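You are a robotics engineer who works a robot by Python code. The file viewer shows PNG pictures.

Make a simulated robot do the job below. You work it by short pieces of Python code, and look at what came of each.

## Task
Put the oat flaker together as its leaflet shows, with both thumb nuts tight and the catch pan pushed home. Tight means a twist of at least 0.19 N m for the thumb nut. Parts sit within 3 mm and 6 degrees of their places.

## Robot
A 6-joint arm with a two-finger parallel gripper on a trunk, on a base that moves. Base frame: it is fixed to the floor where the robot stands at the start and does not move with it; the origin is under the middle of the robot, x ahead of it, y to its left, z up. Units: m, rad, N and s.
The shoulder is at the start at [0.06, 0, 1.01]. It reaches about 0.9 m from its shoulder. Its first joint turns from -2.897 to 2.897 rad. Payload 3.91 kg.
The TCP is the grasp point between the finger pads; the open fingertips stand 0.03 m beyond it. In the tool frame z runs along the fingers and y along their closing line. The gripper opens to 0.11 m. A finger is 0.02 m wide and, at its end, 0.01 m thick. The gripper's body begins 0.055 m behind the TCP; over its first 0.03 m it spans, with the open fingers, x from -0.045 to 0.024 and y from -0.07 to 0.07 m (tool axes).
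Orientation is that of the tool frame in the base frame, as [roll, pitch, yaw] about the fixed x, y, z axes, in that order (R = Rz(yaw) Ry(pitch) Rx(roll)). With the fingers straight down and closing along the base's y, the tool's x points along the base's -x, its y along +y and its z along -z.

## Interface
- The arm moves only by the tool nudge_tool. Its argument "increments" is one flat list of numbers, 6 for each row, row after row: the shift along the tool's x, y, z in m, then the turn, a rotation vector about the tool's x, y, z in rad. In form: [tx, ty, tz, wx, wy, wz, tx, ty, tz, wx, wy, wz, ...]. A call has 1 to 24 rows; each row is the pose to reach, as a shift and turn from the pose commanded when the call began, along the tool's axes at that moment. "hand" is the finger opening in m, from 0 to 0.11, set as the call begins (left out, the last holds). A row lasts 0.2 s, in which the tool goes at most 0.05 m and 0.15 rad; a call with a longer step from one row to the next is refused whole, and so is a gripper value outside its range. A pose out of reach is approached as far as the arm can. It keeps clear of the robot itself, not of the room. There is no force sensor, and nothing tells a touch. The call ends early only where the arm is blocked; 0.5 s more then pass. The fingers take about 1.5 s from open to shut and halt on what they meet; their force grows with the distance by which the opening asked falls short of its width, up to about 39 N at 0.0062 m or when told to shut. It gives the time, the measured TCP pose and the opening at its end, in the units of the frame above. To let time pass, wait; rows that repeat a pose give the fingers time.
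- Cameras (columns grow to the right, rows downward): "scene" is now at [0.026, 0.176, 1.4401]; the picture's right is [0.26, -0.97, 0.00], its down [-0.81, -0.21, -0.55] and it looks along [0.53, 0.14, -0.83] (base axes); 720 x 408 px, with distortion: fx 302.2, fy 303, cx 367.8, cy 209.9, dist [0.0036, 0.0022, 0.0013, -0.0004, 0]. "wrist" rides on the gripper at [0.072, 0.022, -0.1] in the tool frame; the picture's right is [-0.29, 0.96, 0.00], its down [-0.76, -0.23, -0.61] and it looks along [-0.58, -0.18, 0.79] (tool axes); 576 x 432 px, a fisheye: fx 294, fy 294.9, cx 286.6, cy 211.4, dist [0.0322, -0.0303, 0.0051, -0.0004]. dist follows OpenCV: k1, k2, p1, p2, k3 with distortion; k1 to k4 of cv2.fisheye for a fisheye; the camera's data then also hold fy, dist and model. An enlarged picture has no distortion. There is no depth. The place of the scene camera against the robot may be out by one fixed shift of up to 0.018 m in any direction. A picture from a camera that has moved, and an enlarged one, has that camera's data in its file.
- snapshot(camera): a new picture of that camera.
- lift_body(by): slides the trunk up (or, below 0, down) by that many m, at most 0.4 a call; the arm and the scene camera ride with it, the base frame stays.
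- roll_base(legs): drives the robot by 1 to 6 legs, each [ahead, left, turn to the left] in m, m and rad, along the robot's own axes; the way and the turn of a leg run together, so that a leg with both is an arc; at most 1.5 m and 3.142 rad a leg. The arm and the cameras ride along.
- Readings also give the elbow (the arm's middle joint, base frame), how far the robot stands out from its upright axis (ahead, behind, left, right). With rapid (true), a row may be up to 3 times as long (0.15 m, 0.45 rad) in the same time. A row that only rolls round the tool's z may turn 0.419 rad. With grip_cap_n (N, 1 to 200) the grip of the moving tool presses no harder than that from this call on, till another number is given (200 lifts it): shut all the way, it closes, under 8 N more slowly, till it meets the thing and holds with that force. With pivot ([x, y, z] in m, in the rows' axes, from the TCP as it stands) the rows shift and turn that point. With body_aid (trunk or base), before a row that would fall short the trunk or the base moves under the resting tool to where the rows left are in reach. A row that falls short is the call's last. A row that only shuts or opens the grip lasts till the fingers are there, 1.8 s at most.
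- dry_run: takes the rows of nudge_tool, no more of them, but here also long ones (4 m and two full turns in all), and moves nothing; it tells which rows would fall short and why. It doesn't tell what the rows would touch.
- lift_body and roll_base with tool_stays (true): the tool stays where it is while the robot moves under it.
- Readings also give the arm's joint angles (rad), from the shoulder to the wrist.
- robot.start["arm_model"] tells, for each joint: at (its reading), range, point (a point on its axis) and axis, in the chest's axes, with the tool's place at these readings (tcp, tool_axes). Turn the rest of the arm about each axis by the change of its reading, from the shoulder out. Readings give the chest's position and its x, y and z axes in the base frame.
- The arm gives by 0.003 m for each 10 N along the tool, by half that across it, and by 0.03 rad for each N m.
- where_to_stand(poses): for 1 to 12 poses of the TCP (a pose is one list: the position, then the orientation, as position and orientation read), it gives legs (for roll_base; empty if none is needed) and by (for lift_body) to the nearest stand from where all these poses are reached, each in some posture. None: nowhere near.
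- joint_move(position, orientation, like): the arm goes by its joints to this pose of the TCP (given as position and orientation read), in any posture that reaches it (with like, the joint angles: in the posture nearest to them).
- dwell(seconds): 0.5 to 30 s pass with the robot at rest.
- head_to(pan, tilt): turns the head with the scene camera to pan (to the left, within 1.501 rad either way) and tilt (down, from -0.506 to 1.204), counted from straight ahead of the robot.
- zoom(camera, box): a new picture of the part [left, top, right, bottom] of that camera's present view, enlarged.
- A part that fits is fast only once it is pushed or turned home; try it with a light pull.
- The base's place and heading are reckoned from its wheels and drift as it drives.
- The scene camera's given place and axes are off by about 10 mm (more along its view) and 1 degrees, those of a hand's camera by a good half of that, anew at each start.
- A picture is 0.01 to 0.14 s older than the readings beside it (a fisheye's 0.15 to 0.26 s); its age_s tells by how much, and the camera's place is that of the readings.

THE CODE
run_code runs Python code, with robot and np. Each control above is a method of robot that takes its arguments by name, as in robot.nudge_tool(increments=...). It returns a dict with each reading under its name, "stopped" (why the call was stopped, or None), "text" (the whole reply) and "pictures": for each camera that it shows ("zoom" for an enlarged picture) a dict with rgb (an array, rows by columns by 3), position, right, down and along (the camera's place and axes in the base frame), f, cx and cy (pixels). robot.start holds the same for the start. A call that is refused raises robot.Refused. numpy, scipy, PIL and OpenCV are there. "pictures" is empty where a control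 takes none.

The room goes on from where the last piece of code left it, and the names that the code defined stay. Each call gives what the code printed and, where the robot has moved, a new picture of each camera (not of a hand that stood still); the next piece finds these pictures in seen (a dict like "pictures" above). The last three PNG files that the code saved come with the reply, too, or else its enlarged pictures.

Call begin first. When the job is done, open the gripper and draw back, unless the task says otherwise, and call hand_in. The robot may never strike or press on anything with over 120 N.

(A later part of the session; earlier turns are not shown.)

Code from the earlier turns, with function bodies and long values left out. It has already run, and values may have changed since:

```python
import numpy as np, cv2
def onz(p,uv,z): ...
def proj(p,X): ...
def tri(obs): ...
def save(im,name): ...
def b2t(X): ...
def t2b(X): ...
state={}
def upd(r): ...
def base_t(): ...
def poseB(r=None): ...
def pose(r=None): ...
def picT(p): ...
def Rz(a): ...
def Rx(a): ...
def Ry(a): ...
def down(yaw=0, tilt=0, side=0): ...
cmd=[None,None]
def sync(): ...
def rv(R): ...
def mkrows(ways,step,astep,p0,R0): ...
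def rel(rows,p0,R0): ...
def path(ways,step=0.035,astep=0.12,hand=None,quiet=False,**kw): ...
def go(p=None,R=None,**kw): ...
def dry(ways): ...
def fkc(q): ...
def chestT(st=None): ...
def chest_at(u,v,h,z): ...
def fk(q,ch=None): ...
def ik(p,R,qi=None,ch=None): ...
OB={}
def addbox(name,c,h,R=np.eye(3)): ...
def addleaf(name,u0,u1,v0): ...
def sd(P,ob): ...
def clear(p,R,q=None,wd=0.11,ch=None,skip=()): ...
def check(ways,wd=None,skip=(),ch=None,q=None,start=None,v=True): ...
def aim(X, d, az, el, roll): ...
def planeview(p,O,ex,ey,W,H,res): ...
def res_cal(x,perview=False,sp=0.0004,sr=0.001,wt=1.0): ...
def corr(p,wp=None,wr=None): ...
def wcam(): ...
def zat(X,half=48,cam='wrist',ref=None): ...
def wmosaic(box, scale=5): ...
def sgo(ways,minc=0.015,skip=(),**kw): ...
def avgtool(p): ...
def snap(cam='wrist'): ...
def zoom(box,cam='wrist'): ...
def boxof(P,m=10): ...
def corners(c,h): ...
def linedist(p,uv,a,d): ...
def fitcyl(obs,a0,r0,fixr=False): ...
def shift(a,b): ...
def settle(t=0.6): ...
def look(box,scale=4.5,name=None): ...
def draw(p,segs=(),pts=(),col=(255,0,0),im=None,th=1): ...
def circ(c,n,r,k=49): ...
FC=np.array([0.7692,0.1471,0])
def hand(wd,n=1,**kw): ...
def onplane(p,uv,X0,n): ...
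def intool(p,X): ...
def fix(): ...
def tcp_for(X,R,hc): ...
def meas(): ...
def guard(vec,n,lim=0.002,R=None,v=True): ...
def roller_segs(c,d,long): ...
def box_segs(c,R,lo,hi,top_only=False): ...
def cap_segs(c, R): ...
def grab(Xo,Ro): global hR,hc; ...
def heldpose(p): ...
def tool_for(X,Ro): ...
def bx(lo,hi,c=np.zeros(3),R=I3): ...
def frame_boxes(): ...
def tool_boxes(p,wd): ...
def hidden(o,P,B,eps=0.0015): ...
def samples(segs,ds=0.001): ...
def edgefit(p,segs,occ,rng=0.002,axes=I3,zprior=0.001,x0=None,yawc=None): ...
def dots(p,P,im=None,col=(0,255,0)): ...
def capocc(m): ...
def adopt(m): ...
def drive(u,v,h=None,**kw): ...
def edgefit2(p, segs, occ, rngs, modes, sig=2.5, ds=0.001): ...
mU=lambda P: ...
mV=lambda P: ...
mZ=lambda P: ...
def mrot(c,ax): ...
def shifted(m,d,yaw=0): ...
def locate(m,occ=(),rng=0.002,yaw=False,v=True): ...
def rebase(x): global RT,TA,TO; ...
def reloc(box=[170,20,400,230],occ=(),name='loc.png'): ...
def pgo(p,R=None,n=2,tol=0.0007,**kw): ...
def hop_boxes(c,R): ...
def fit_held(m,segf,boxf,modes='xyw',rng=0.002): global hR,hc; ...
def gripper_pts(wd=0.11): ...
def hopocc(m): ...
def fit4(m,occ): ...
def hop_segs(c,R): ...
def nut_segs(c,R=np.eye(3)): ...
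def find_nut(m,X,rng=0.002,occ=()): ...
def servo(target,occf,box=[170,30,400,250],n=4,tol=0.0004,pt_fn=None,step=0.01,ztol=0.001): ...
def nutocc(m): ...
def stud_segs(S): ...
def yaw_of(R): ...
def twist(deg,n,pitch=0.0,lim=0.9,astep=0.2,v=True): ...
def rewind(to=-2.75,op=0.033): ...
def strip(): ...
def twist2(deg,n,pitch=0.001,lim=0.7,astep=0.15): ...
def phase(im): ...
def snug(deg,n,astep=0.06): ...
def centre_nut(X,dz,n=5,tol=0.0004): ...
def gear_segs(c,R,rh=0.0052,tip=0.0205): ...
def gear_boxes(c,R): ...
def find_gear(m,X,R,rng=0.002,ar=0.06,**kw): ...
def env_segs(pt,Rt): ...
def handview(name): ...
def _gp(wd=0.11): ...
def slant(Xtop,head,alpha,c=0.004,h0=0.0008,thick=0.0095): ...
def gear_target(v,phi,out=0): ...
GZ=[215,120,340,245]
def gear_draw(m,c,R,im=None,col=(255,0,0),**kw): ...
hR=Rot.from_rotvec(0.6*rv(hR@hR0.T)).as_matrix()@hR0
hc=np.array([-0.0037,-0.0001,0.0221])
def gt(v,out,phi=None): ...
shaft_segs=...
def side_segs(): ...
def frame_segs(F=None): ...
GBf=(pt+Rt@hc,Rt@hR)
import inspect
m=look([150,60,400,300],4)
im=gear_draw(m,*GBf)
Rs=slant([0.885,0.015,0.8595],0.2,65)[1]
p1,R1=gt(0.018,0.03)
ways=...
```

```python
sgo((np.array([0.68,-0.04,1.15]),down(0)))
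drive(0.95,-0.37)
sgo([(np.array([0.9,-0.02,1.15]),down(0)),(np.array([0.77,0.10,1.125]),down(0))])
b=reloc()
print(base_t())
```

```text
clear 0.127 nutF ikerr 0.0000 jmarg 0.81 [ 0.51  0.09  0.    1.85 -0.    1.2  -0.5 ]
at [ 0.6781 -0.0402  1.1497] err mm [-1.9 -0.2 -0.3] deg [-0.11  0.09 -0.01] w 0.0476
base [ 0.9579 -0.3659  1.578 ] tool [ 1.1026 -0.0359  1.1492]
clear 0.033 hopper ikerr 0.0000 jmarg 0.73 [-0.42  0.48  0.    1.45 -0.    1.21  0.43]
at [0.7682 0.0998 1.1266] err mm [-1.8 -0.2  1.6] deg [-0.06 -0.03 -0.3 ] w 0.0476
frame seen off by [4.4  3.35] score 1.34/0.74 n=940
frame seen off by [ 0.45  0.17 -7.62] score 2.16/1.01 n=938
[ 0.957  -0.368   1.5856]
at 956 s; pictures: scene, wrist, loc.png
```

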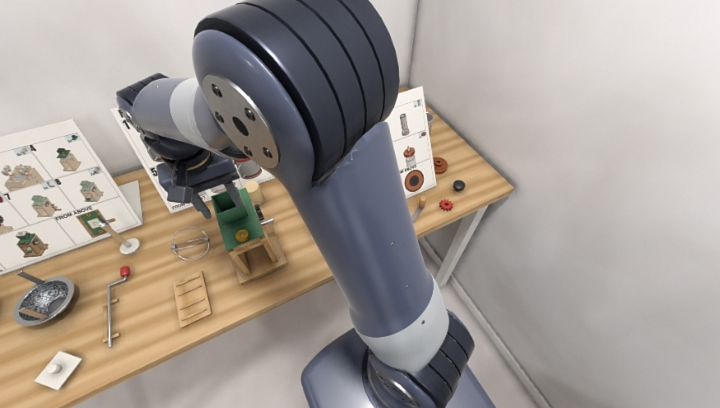

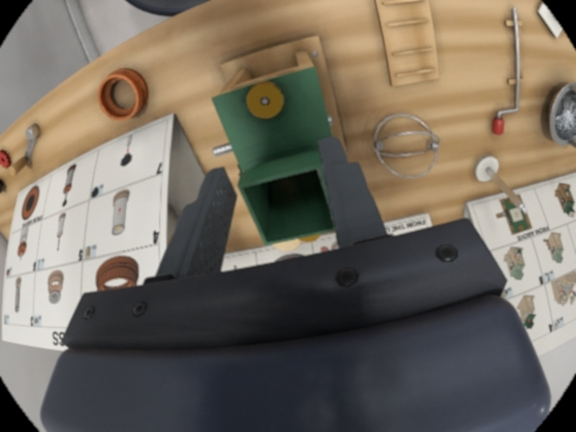

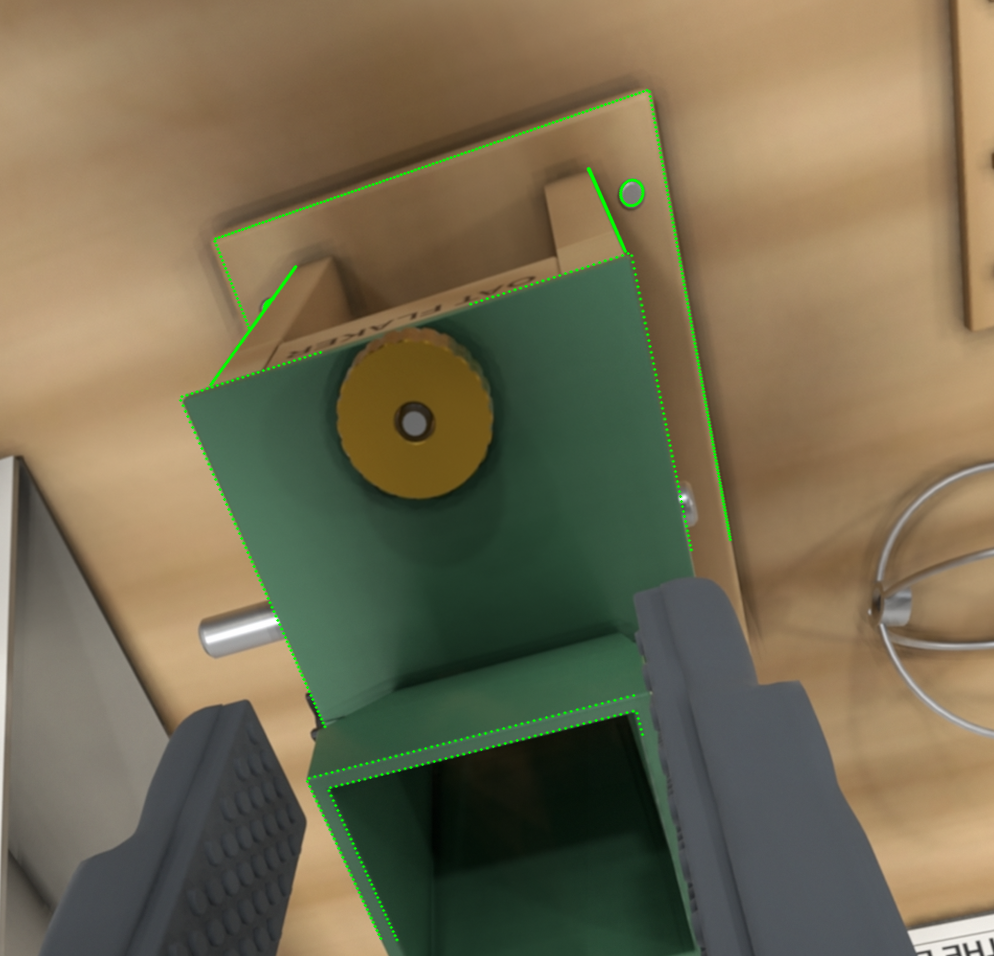

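```python
sgo([(np.array([0.80,0.0,1.14]),down(0)),(np.array([1.1,0.0,1.1]),down(0)),(np.array([1.25,0.05,0.99]),down(0))],hand=0.11)
m1=look([130,40,450,260],4.5,'a.png')
```

```text
clear 0.051 hopper ikerr 0.0000 jmarg 0.75 [ 0.7   0.74  0.    1.52  0.    0.89 -0.69]
at [1.2488 0.049  0.9913] err mm [-1.2 -1.   1.3] deg [0.06 0.15 0.08] w 0.1099
at 962 s; pictures: scene, wrist, a.png
```

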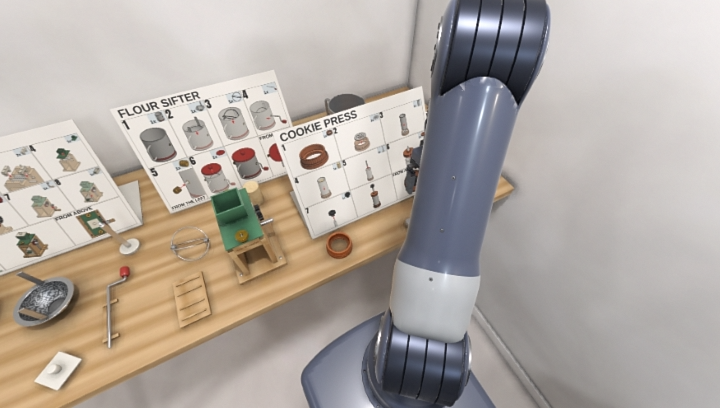

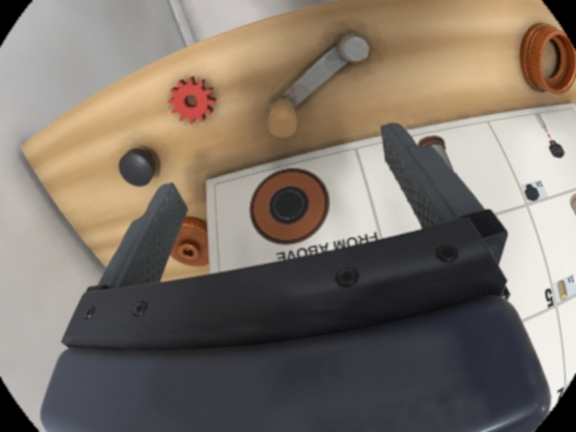

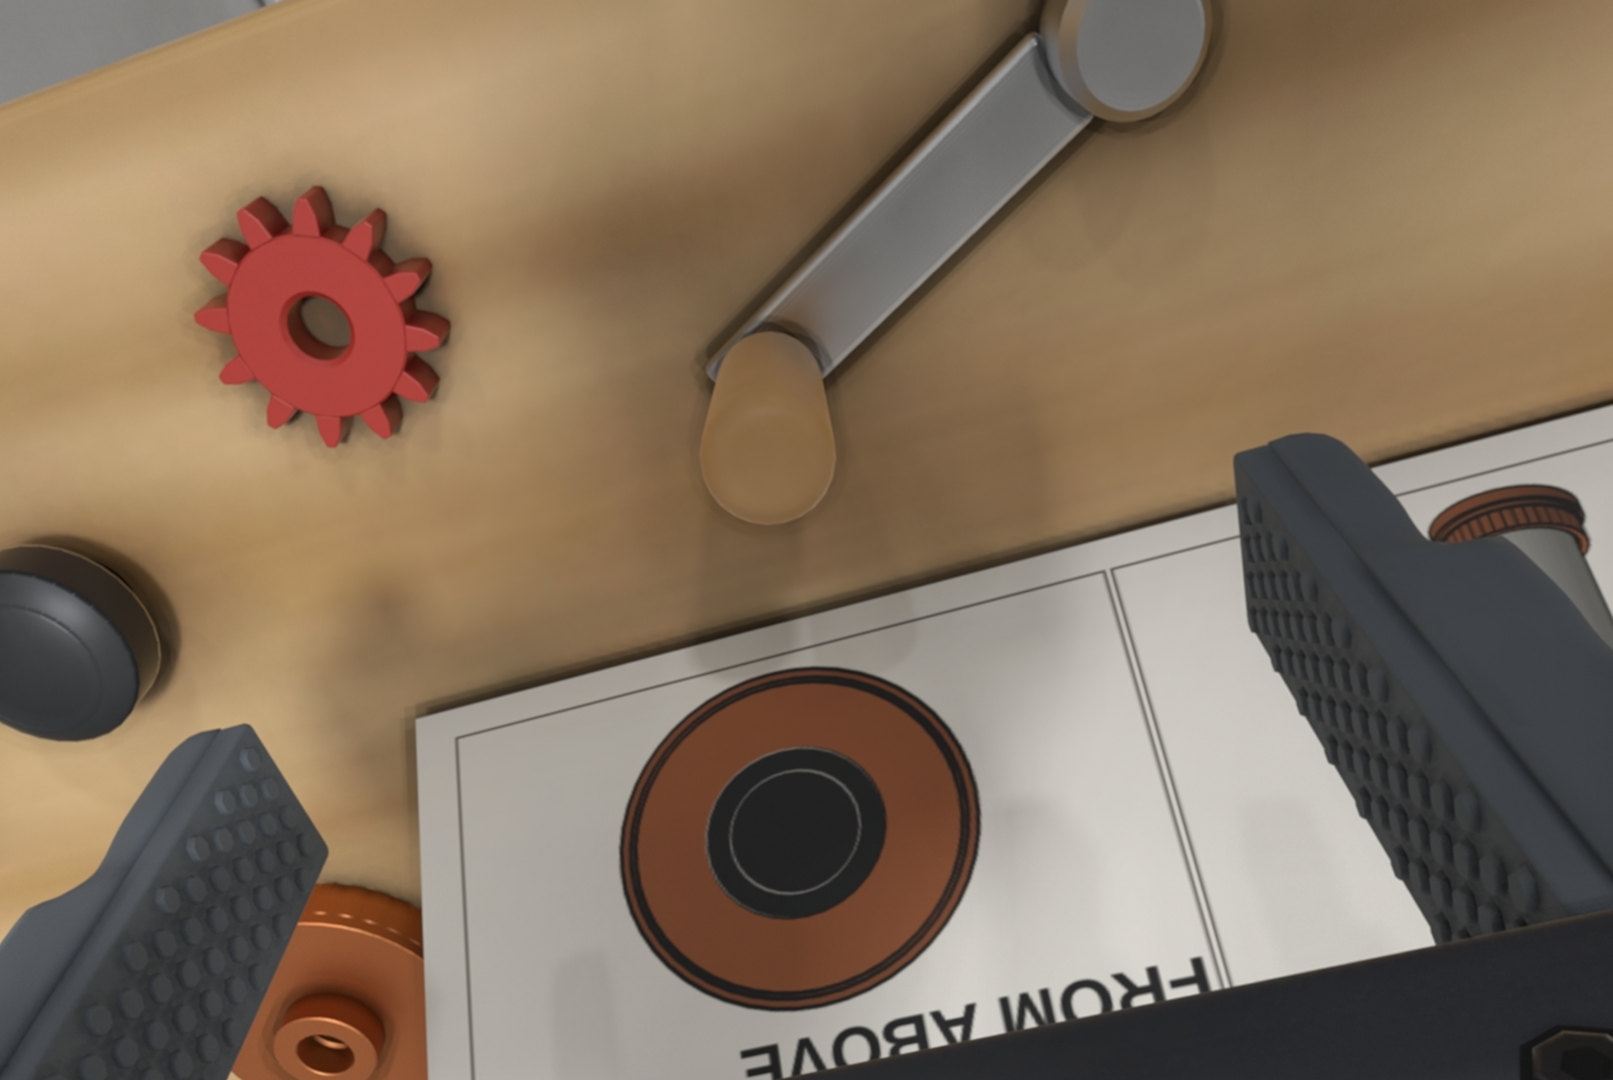

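```python
X=onz(m1,[316,327],0.8595);t=onz(m1,[197,318],0.8595);print(X,t,np.degrees(np.arctan2(*(t-X)[[1,0]])))
a=np.degrees(np.arctan2(*(t-X)[[1,0]]))
GR=find_gear(m1,X,Rz(a),rh=0.0062,ar=0.12)
print(GR[0],np.degrees(rv(GR[1])))
save(gear_draw(m1,*GR,col=(0,255,0),rh=0.0062)[120:520,120:520],'a.png')
print('knob',onz(m1,[45,660],0.88),'handle',onz(m1,[768,455],0.90),'hub',onz(m1,[1140,35],0.875), 'leaf',onz(m1,[416,718],0.852))
```

```text
[1.3168 0.0194 0.8595] [1.3353 0.0124 0.8595] -20.629106839844788
gear fit [ -0.01   0.38 -18.36] 2.06/0.97
[1.3168 0.0197 0.8595] [  0.       0.     -21.6813]
knob [1.3838 0.0541 0.88  ] handle [1.2452 0.0476 0.9   ] hub [1.1809 0.0138 0.875 ] leaf [1.3385 0.0981 0.852 ]
at 962 s; pictures: a.png
```

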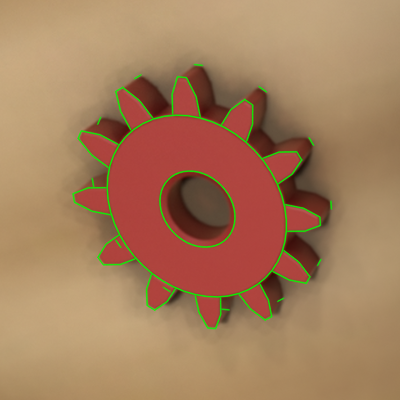

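```python
I3=np.eye(3)
OB['chandle']=(np.array([1.245,0.048,0.878]),np.array([0.011,0.011,0.028]),I3)
OB['chub']=(np.array([1.181,0.014,0.863]),np.array([0.013,0.013,0.013]),I3)
OB['knob']=(np.array([1.384,0.054,0.867]),np.array([0.02,0.02,0.017]),I3)
yw=-21.68+15
sgo([(np.array([1.30,0.02,0.98]),down(yw)),(GR[0]+[0,0,0.0238+0.025],down(yw))],hand=0.054,minc=0.008)
fix()
m=look([215,90,360,235],5)
GR=find_gear(m,*GR,rh=0.0062,rng=0.003)
print(GR[0],np.degrees(rv(GR[1])),cmd[0])
save(gear_draw(m,*GR,col=(0,255,0),rh=0.0062),'a.png')
```

```text
clear -0.000 chandle ikerr 0.0000 jmarg 1.12 [ 0.85  0.94  0.    1.44 -0.    0.76 -0.72]
Traceback (most recent call last):
  File "code128", line 6, in <module>
    sgo([(np.array([1.30,0.02,0.98]),down(yw)),(GR[0]+[0,0,0.0238+0.025],down(yw))],hand=0.054,minc=0.008)
    ~~~^^^^^^^^^^^^^^^^^^^^^^^^^^^^^^^^^^^^^^^^^^^^^^^^^^^^^^^^^^^^^^^^^^^^^^^^^^^^^^^^^^^^^^^^^^^^^^^^^^^
  File "code23", line 35, in sgo
    if c<minc or e>0.001: raise RuntimeError('unsafe')
                          ^^^^^^^^^^^^^^^^^^^^^^^^^^^^
RuntimeError: unsafe
at 962 s; pictures: none, as the robot has not moved
```

```python
hand(0.054)
sgo([(np.array([1.30,0.02,0.98]),down(yw)),(GR[0]+[0,0,0.0238+0.025],down(yw))],minc=0.008)
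fix()
m=look([215,90,360,235],5)
GR=find_gear(m,*GR,rh=0.0062,rng=0.003)
print(GR[0],np.degrees(rv(GR[1])),cmd[0])
save(gear_draw(m,*GR,col=(0,255,0),rh=0.0062),'a.png')
```

```text
width 0.0547
clear 0.012 knob ikerr 0.0000 jmarg 1.12 [ 0.85  0.94  0.    1.44 -0.    0.76 -0.72]
at [1.3183 0.019  0.907 ] err mm [ 1.5 -0.7 -1.3] deg [-0.14  0.28  0.23] w 0.0547
gear fit [ 0.1 -0.9 -1.1] 1.81/0.87
[1.3169 0.0188 0.8595] [  0.       0.     -21.7443] [1.3181 0.0182 0.9085]
at 965 s; pictures: scene, wrist, a.png
```

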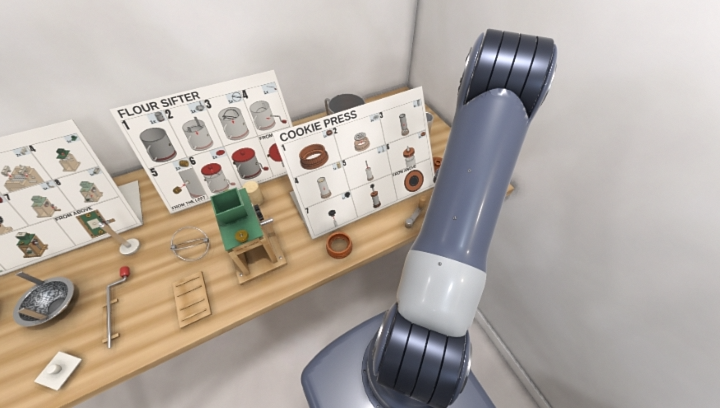

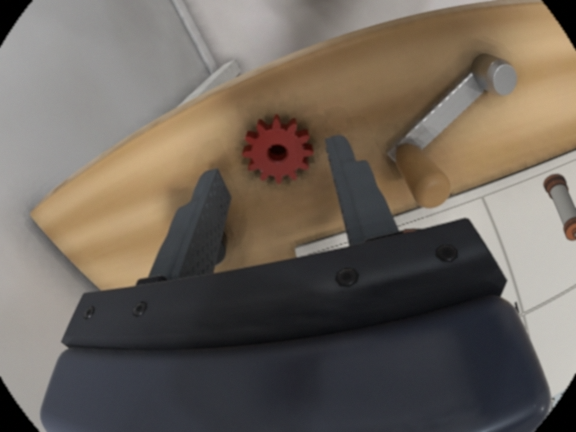

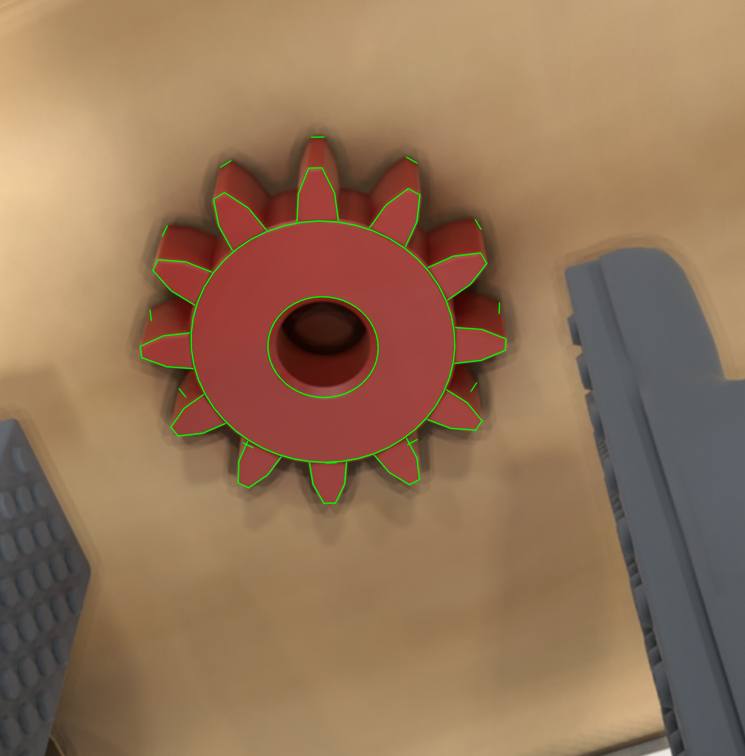

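```python
go(GR[0]+[0,0,0.0238],down(yw),step=0.01)
s_=fix(); print(cmd[0])
m=look([215,110,350,245],5)
GR=find_gear(m,*GR,rh=0.0062); print(GR[0])
hand(0.0,grip_cap_n=20)
grab(*GR)
go(cmd[0]+[0,0,0.04],step=0.012)
m=look([215,110,350,245],5)
save(gear_draw(m,*heldpose(m),col=(0,255,0),rh=0.0062),'a.png')
```

```text
at [1.3169 0.0184 0.8825] err mm [-0.  -0.5 -0.8] deg [ 0.07  0.14 -0.29] w 0.0547
[1.3168 0.0183 0.8825]
gear fit [ 0.55 -0.22  0.07] 1.93/0.85
[1.3175 0.0186 0.8595]
width 0.039
held at [ 0.0001 -0.0013  0.0234] [-0.2088 -0.0877 14.7936]
at [1.3148 0.0178 0.9241] err mm [-1.3 -1.1  1.2] deg [ 0.05 -0.02 -0.02] w 0.039
at 971 s; pictures: scene, wrist, a.png
```

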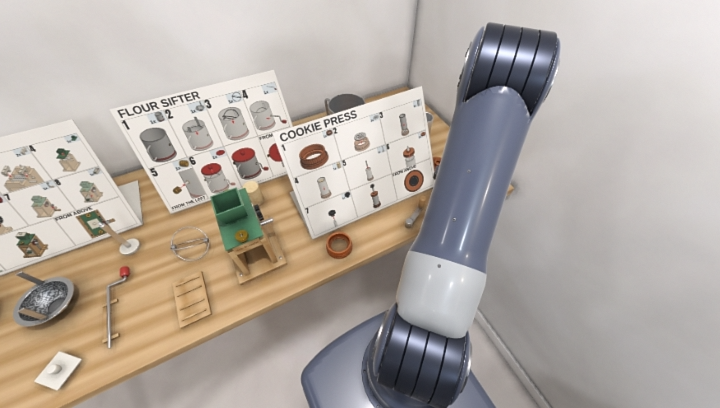

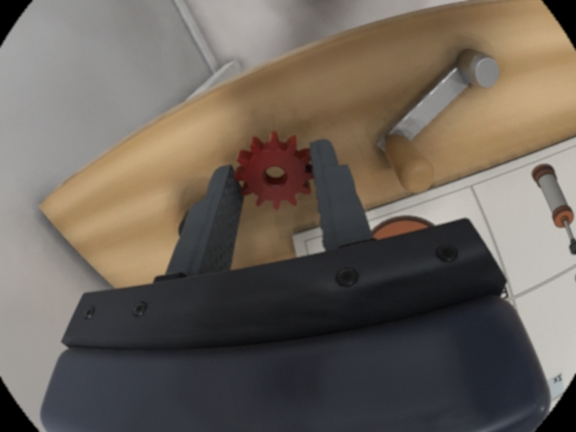

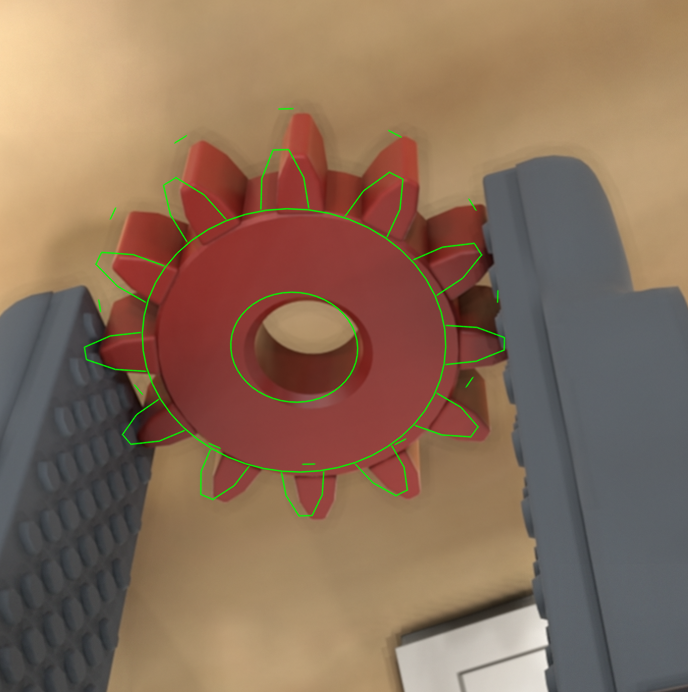

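```python
hc[1]=0
fit_held(m,lambda c,R:gear_segs(c,R,rh=0.0062),lambda c,R:[], 'xyw')
sgo([(np.array([1.31,0.01,0.99]),down(yw)),(np.array([0.885,0.015,0.99]),down(0)),(np.array([0.885,0.015,0.90]),down(0))])
m=look([170,40,450,250],4)
mm=locate(m,occ=gear_boxes(*heldpose(m)))
save(dots(mm,mm['P']),'a.png')
print(heldpose(mm))
```

```text
held fit xyw [-0.9  -0.15  5.71] score 1.83/0.77 hc [-0.0008 -0.0002  0.0234]
clear 0.020 table ikerr 0.0000 jmarg 0.65 [-0.2   0.75  0.    1.99 -0.    0.4   0.22]
at [0.8839 0.0141 0.9014] err mm [-1.1 -0.9  1.4] deg [ 0.11 -0.03  0.08] w 0.039
frame seen off by [ 1.   -0.65] score 2.14/0.94 n=48
(array([0.8824, 0.0153, 0.8765]), array([[ 0.9658,  0.2594,  0.003 ],
       [-0.2594,  0.9658, -0.004 ],
       [-0.0039,  0.0031,  1.    ]]))
at 976 s; pictures: scene, wrist, a.png
```

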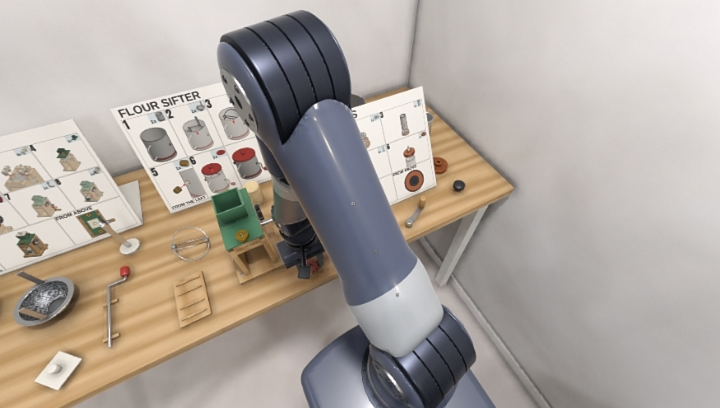

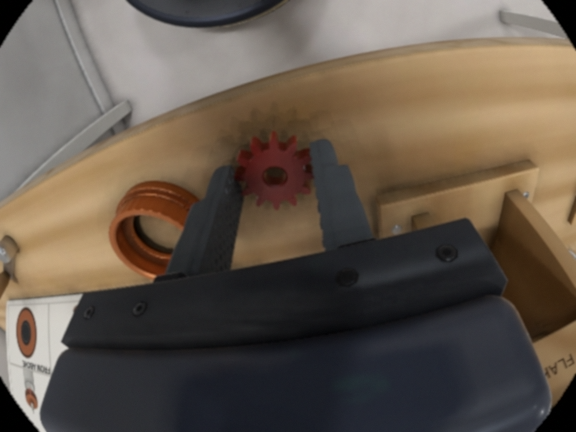

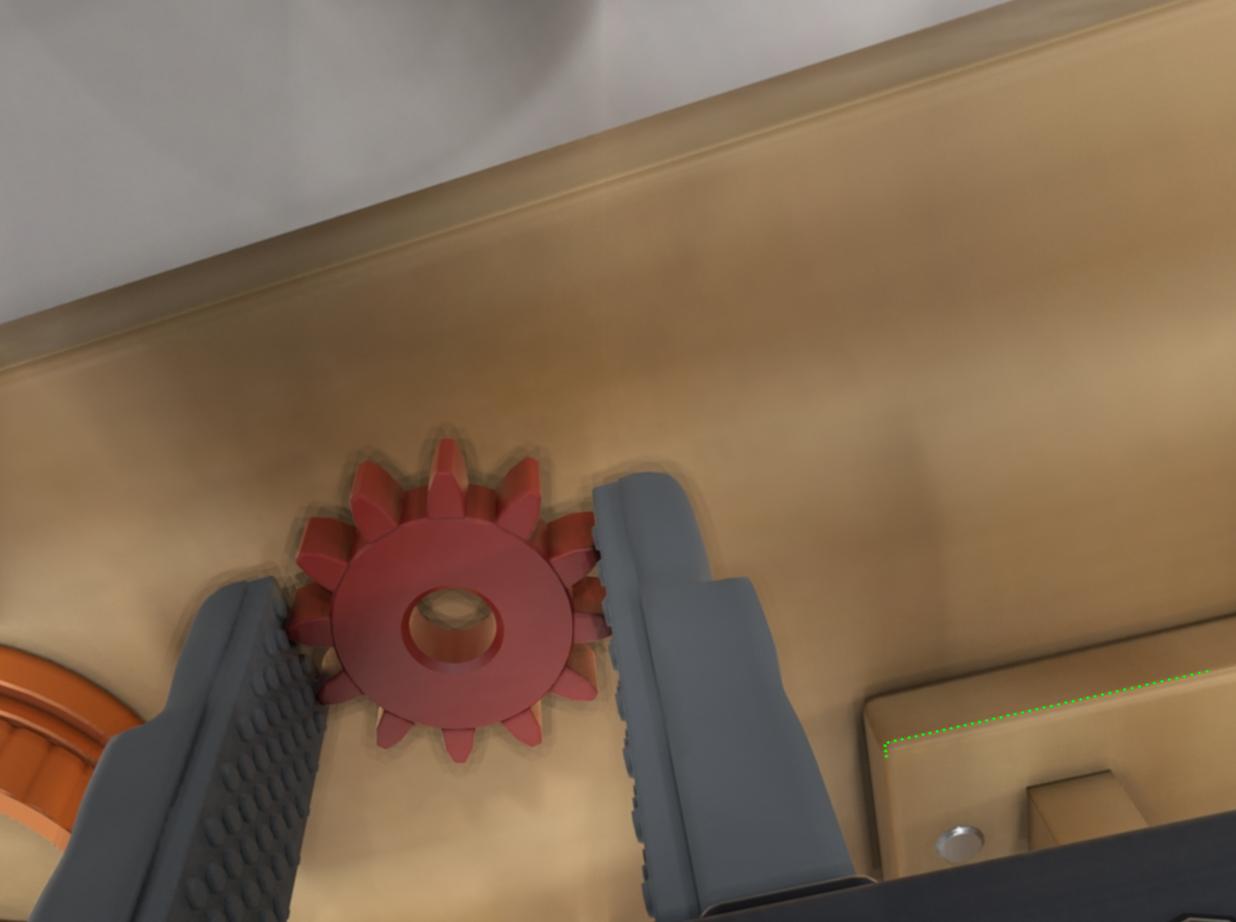

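```python
fix()
X,_=heldpose(meas_m:=snap('wrist'))
go([0.885,0.0155,cmd[0][2]-(X[2]-0.8595)+0.003],down(0),step=0.008)
guard([0,0,-0.004],4,lim=0.0016)
s_=snap('wrist');print(heldpose(s_)[0])
hand(0.054)
go(cmd[0]+[0,0,0.03],step=0.012)
m=look([215,90,360,235],5)
GR=find_gear(m,np.array([0.885,0.0155,0.8595]),Rz(15),rh=0.0062,rng=0.003)
print(GR[0],np.degrees(rv(GR[1])))
save(gear_draw(m,*GR,col=(0,255,0),rh=0.0062),'a.png')
```

```text
at [0.887  0.0163 0.8857] err mm [ 2.   0.8 -0.2] deg [ 0.11 -0.03  0.08] w 0.039
1 [0.8866 0.0166 0.8851] err [1.6 1.1 0.2] [ 0.1  -0.03  0.14] 0.039
2 [0.8856 0.0148 0.8836] err [ 0.6 -0.7 -0.3] [0.1  0.02 0.11] 0.039
3 [0.8854 0.016  0.8833] err [0.4 0.5 0.4] [ 0.14 -0.02  0.13] 0.039
4 [0.8864 0.0159 0.8829] err [1.4 0.4 1. ] [ 0.04 -0.04  0.11] 0.039
[0.8866 0.0168 0.8595]
width 0.054
at [0.8877 0.0147 0.9135] err mm [ 2.7 -0.8  1.6] deg [ 0.11 -0.15  0.08] w 0.054
gear fit [1.88 0.45 1.45] 1.56/0.84
[0.8869 0.016  0.8595] [ 0.      0.     15.0833]
at 985 s; pictures: scene, wrist, a.png
```

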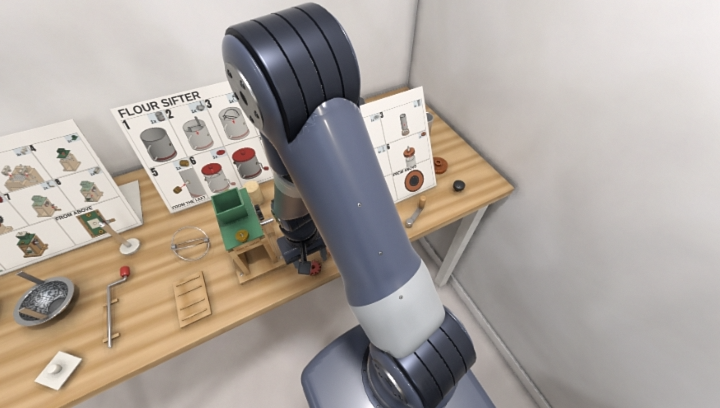

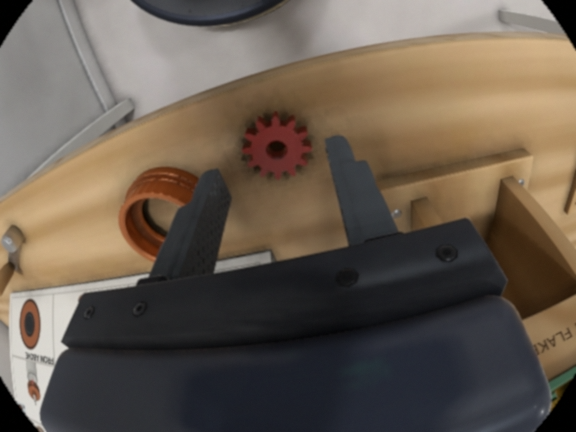

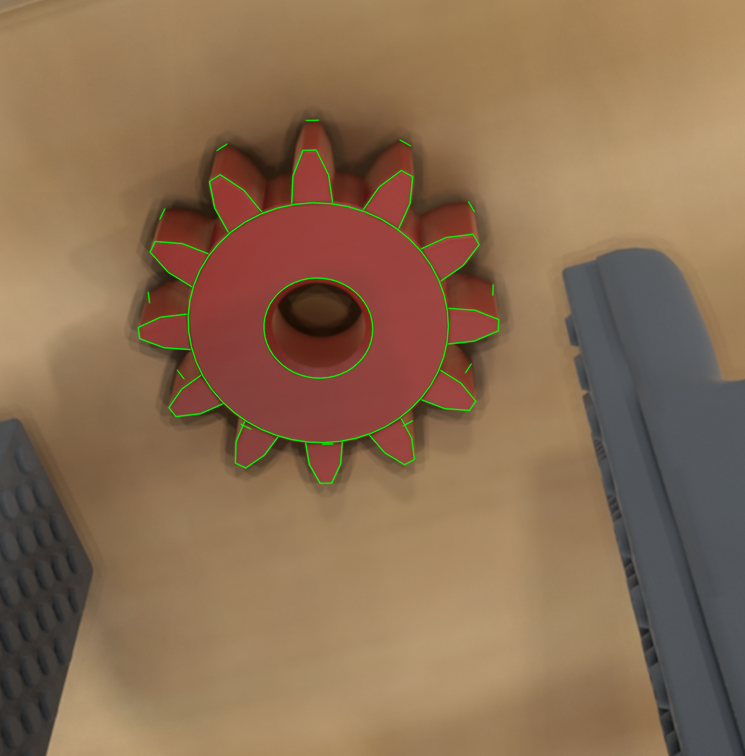

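```python
sgo([(np.array([0.887,0.0,1.0]),down(0)),(np.array([0.95,-0.03,1.15]),down(0)),(np.array([1.15,-0.04,1.15]),down(0))])
drive(0.53,-0.37)
sgo([(np.array([0.77,0.10,1.125]),down(0))])
b=reloc()
print(base_t())
```

```text
clear 0.036 ring ikerr 0.0000 jmarg 0.63 [ 0.65  0.16  0.    1.78  0.    1.2  -0.63]
at [ 1.1504 -0.038   1.1493] err mm [ 0.4  2.  -0.7] deg [ 0.11 -0.15  0.08] w 0.054
base [ 0.5258 -0.3718  1.5696] tool [ 0.7259 -0.0427  1.1494]
clear 0.033 hopper ikerr 0.0000 jmarg 0.76 [ 0.54  0.56  0.    1.33 -0.    1.25 -0.54]
at [0.7708 0.1004 1.125 ] err mm [0.8 0.4 0. ] deg [-0.23 -0.09 -0.21] w 0.054
frame seen off by [ 0.88 -4.03] score 1.46/0.73 n=939
frame seen off by [ 0.41  0.02 -7.27] score 2.29/1.03 n=973
[ 0.5283 -0.3696  1.5768]
at 995 s; pictures: scene, wrist, loc.png
```

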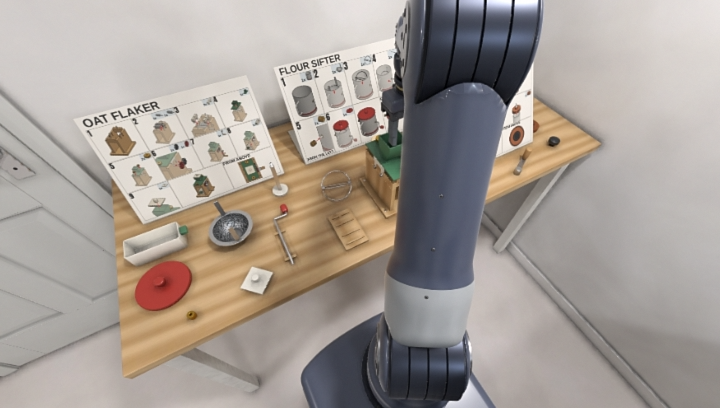

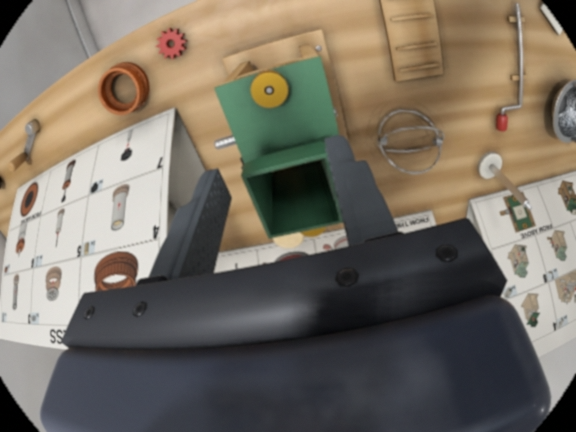

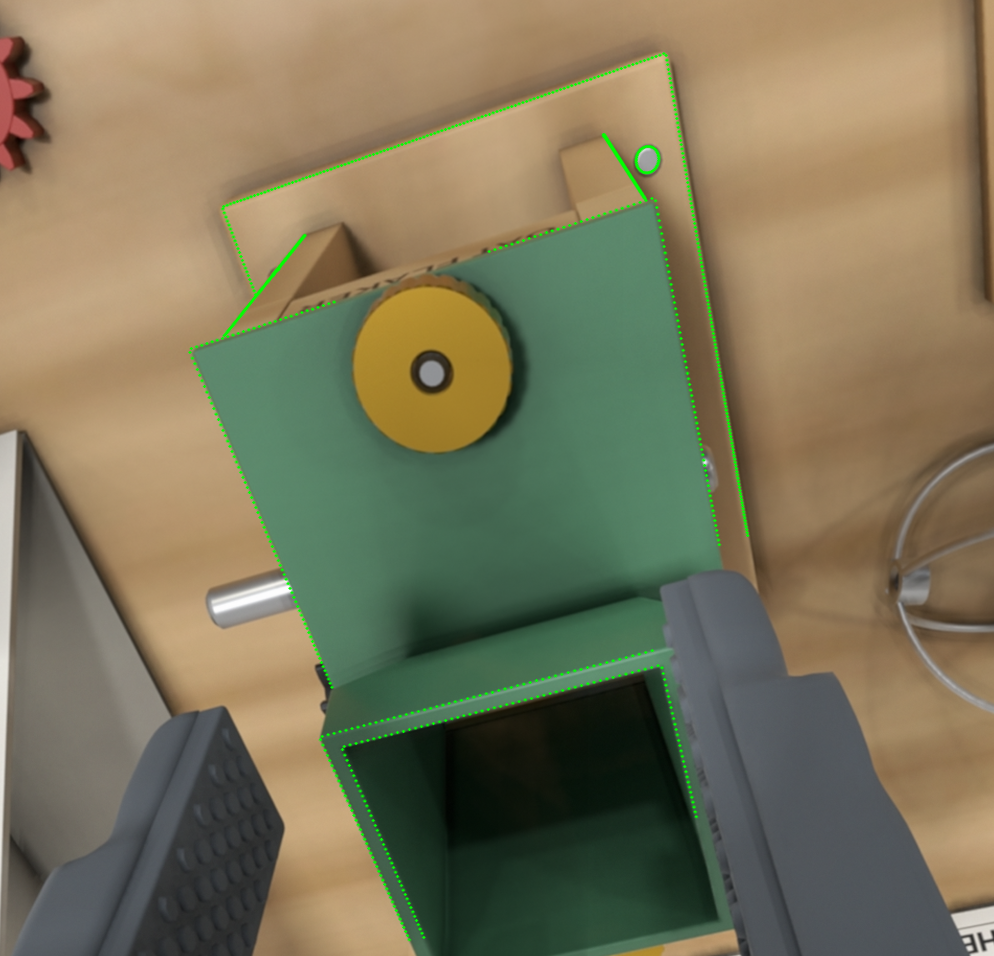

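```python
pk=slant(GR[0],0.1,65)
sgo([(np.array([0.88,-0.04,1.14]),down(0)),(np.array([0.88,-0.04,1.12]),down(-90)),(np.array([0.88,-0.04,1.12]),down(-179))])
sgo([(np.array([0.886,-0.03,1.03]),down(180,35)),(pk[0]+[0,-0.01,0.08],pk[1]),(pk[0]+[0,0,0.02],pk[1])],minc=0.01,hand=0.052)
fix()
m=look([200,110,350,260],4.5)
GR=find_gear(m,GR[0],GR[1],rh=0.0062,rng=0.004)
print(GR[0],np.degrees(rv(GR[1])))
save(gear_draw(m,*GR,col=(0,255,0),rh=0.0062),'a.png')
```

```text
clear 0.042 hopper ikerr 0.0000 jmarg 0.76 [0.93 0.48 0.   1.47 0.   1.19 2.2 ]
at [ 0.8787 -0.0423  1.1212] err mm [-1.3 -2.3  1.2] deg [ 0.18 -0.26 -0.37] w 0.054
clear 0.018 ring ikerr 0.0000 jmarg 0.83 [1.26 1.16 0.   1.72 1.76 1.07 0.28]
at [ 0.888  -0.003   0.8937] err mm [ 1.1 -0.   1.2] deg [-0.03 -0.14 -0.1 ] w 0.0517
gear fit [ 0.69  1.11 -0.93] 1.97/0.82
[0.8876 0.0171 0.8595] [ 0.      0.     15.0303]
at 1006 s; pictures: scene, wrist, a.png
```

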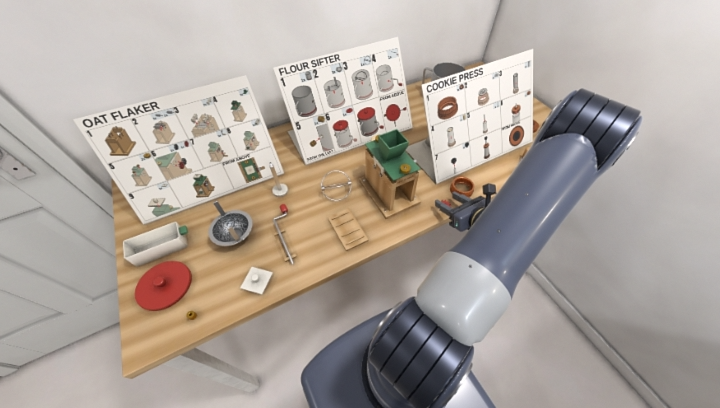

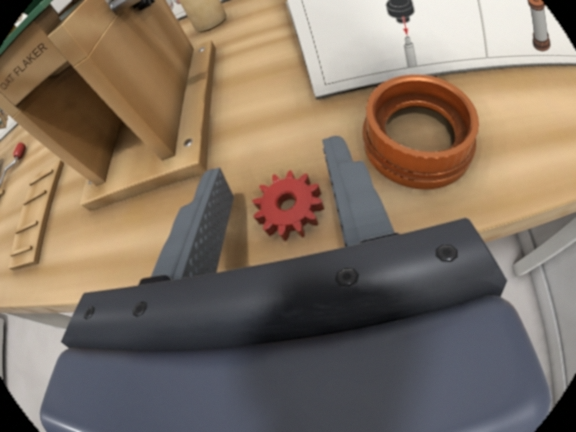

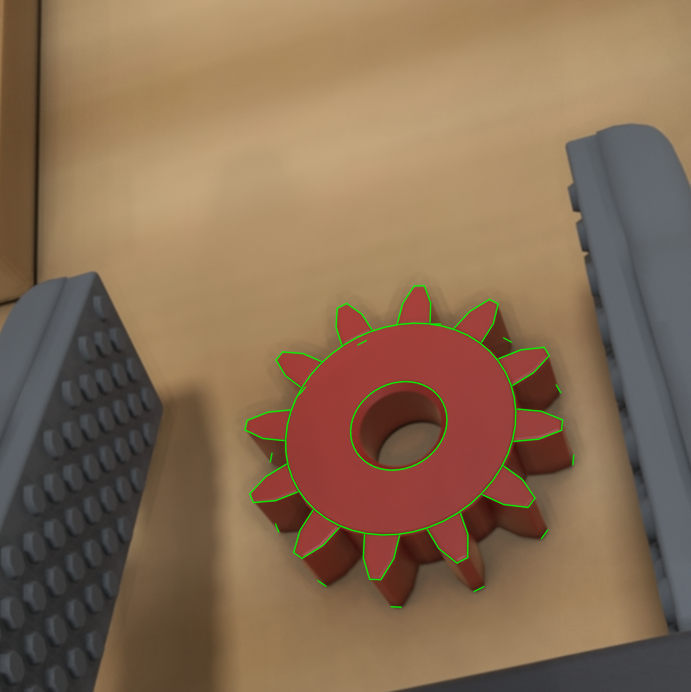

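```python
pk=slant(GR[0],0.03,65)
go(pk[0]+[0,0,0.004],pk[1],step=0.008)
guard([0,0,-0.004],4,lim=0.0016)
m=look(GZ,4.5)
G2=find_gear(m,GR[0],GR[1],rh=0.0062,rng=0.002)
pt,Rt=m['tool'];print(G2[0],(G2[0]-pt)@Rt, pt-pk[0])
save(gear_draw(m,*G2,col=(0,255,0),rh=0.0062),'a.png')
```

```text
at [ 0.8852 -0.0022  0.876 ] err mm [-2.4 -0.3 -0.5] deg [-0.14 -0.09  0.07] w 0.0517
1 [ 0.8856 -0.0016  0.8754] err [-1.9  0.3 -0.1] [-0.1 -0.1  0. ] 0.0517
2 [ 0.8855 -0.0028  0.8738] err [-2.1 -0.9 -0.7] [-0.11 -0.09  0.03] 0.0517
3 [ 0.8854 -0.0023  0.8734] err [-2.2 -0.4 -0.1] [-0.07 -0.08  0.08] 0.0517
4 [ 0.8852 -0.0024  0.8729] err [-2.4 -0.5  0.3] [-0.13 -0.08 -0.02] 0.0517
gear fit [-1.22 -0.11  1.14] 1.99/0.79
[0.8863 0.017  0.8595] [-0.0039  0.0011  0.0232] [-0.0023 -0.0005  0.0004]
at 1012 s; pictures: scene, wrist, a.png
```

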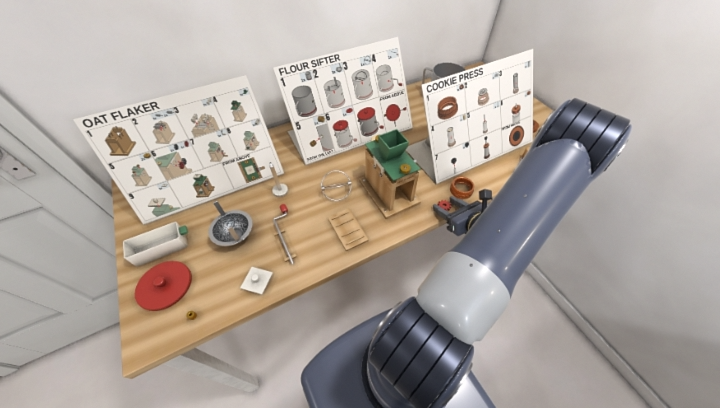

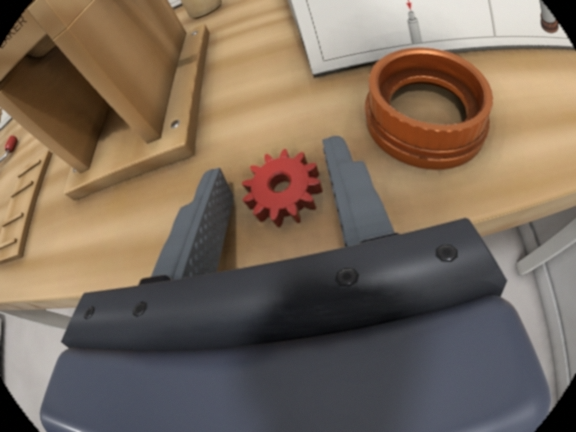

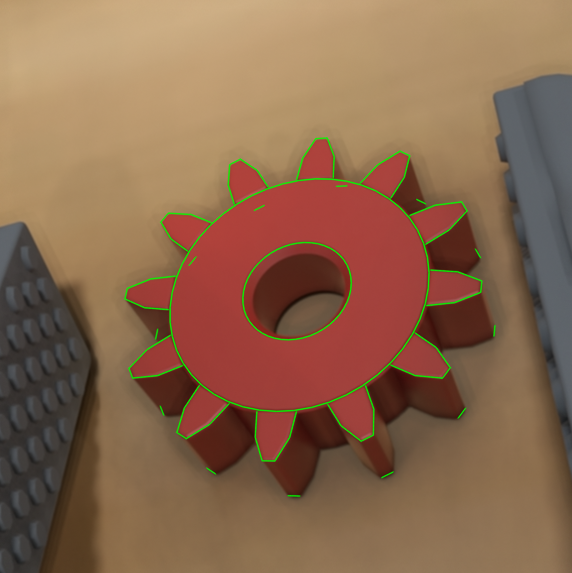

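```python
go(cmd[0]+[0.0006,0.0008,-0.0004],step=0.005)
m=look(GZ,4.5)
G2=find_gear(m,G2[0],G2[1],rh=0.0062,rng=0.002)
pt,Rt=m['tool'];print(G2[0],(G2[0]-pt)@Rt)
hand(0.0,grip_cap_n=200)
grab(*G2); hc[1]=0
gsf=lambda c,R:gear_segs(c,R,rh=0.0062)
m=look(GZ,4.5);fit_held(m,gsf,lambda c,R:[],'xyw')
go(cmd[0]+[0,0,0.03],step=0.01)
m=look(GZ,5.5);fit_held(m,gsf,lambda c,R:[],'xyw')
print(hc,np.degrees(rv(pk[1]@hR)))
save(gear_draw(m,*heldpose(m),col=(0,255,0),rh=0.0062),'a.png')
```

```text
at [0.8855 0.0001 0.8721] err mm [-2.7  1.2 -0. ] deg [-0.14 -0.09  0.07] w 0.0517
gear fit [ 0.91 -0.5  -0.28] 2.05/0.77
[0.8872 0.0165 0.8595] [-0.0033  0.001   0.0217]
width 0.0385
held at [-0.0038  0.0012  0.021 ] [14.7274 24.8242 -3.3611]
held fit xyw [ 0.92  0.1  -2.45] score 2.07/0.80 hc [-0.0029  0.0001  0.021 ]
at [ 0.8846 -0.0004  0.9012] err mm [-1.4  0.6 -0.6] deg [-0.05  0.02 -0.02] w 0.0385
held fit xyw [0. 0. 0.] score 2.24/0.73 hc [-0.0029  0.0001  0.021 ]
[-0.0029  0.0001  0.021 ] [-0.0487 -0.2196 15.0763]
at 1018 s; pictures: scene, wrist, a.png
```

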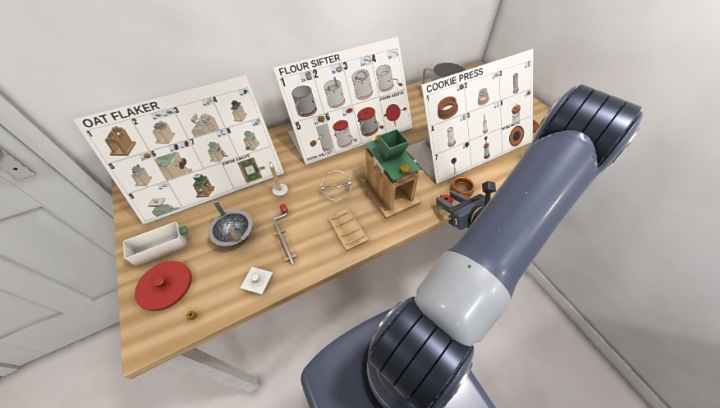

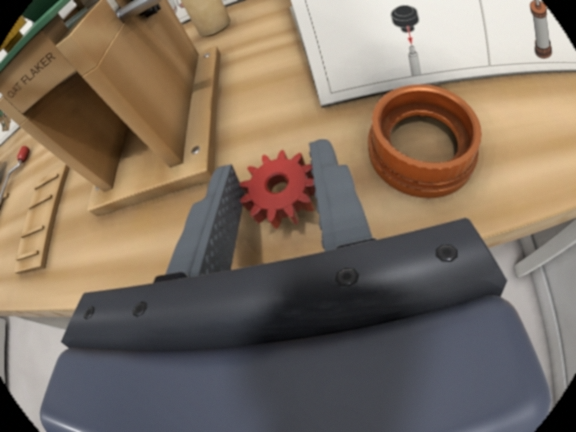

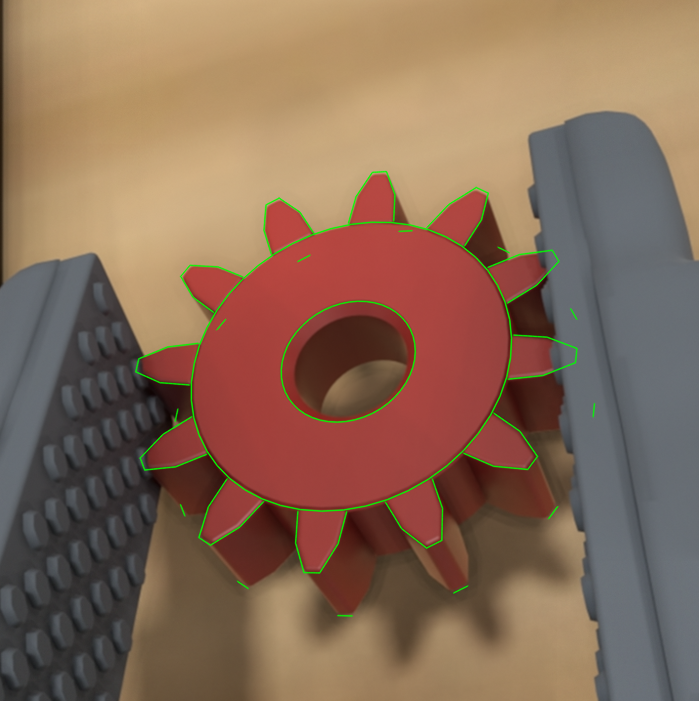

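```python
PHI=7.2
p1,R1=gt(-0.018,0.038)
print(p1)
ways=[(np.array([0.886,-0.02,0.98]),pk[1]),(p1+[0.012,-0.10,0.01],R1),(p1+[0.004,-0.03,0],R1)]
sgo(ways,minc=0.012)
sgo((p1,R1),minc=0.002,step=0.01)
fix()
m=look([130,60,420,290],4.5)
occ=gear_boxes(*heldpose(m))
im=draw(m,side_segs()+shaft_segs(),col=(0,255,0))
im=gear_draw(m,*GBf,im=im,col=(255,255,0)); im=gear_draw(m,*heldpose(m),im=im,col=(0,255,255),rh=0.0062)
save(im,'a.png');print(heldpose(m)[0]-FC)
```

```text
[0.8727 0.1114 0.9671]
clear 0.025 shaftL ikerr 0.0000 jmarg 0.47 [1.14 1.22 0.   1.37 1.51 1.47 2.18]
at [0.8784 0.0816 0.9655] err mm [ 1.7  0.2 -1.6] deg [ 0.17 -0.1   0.07] w 0.0385
clear 0.016 shaftL ikerr 0.0000 jmarg 0.55 [1.08 1.23 0.   1.33 1.56 1.44 2.21]
at [0.8734 0.1104 0.9674] err mm [ 0.7 -1.1  0.3] deg [ 0.26 -0.31  0.07] w 0.0385
[ 0.0932 -0.0198  0.9646]
at 1024 s; pictures: scene, wrist, a.png
```

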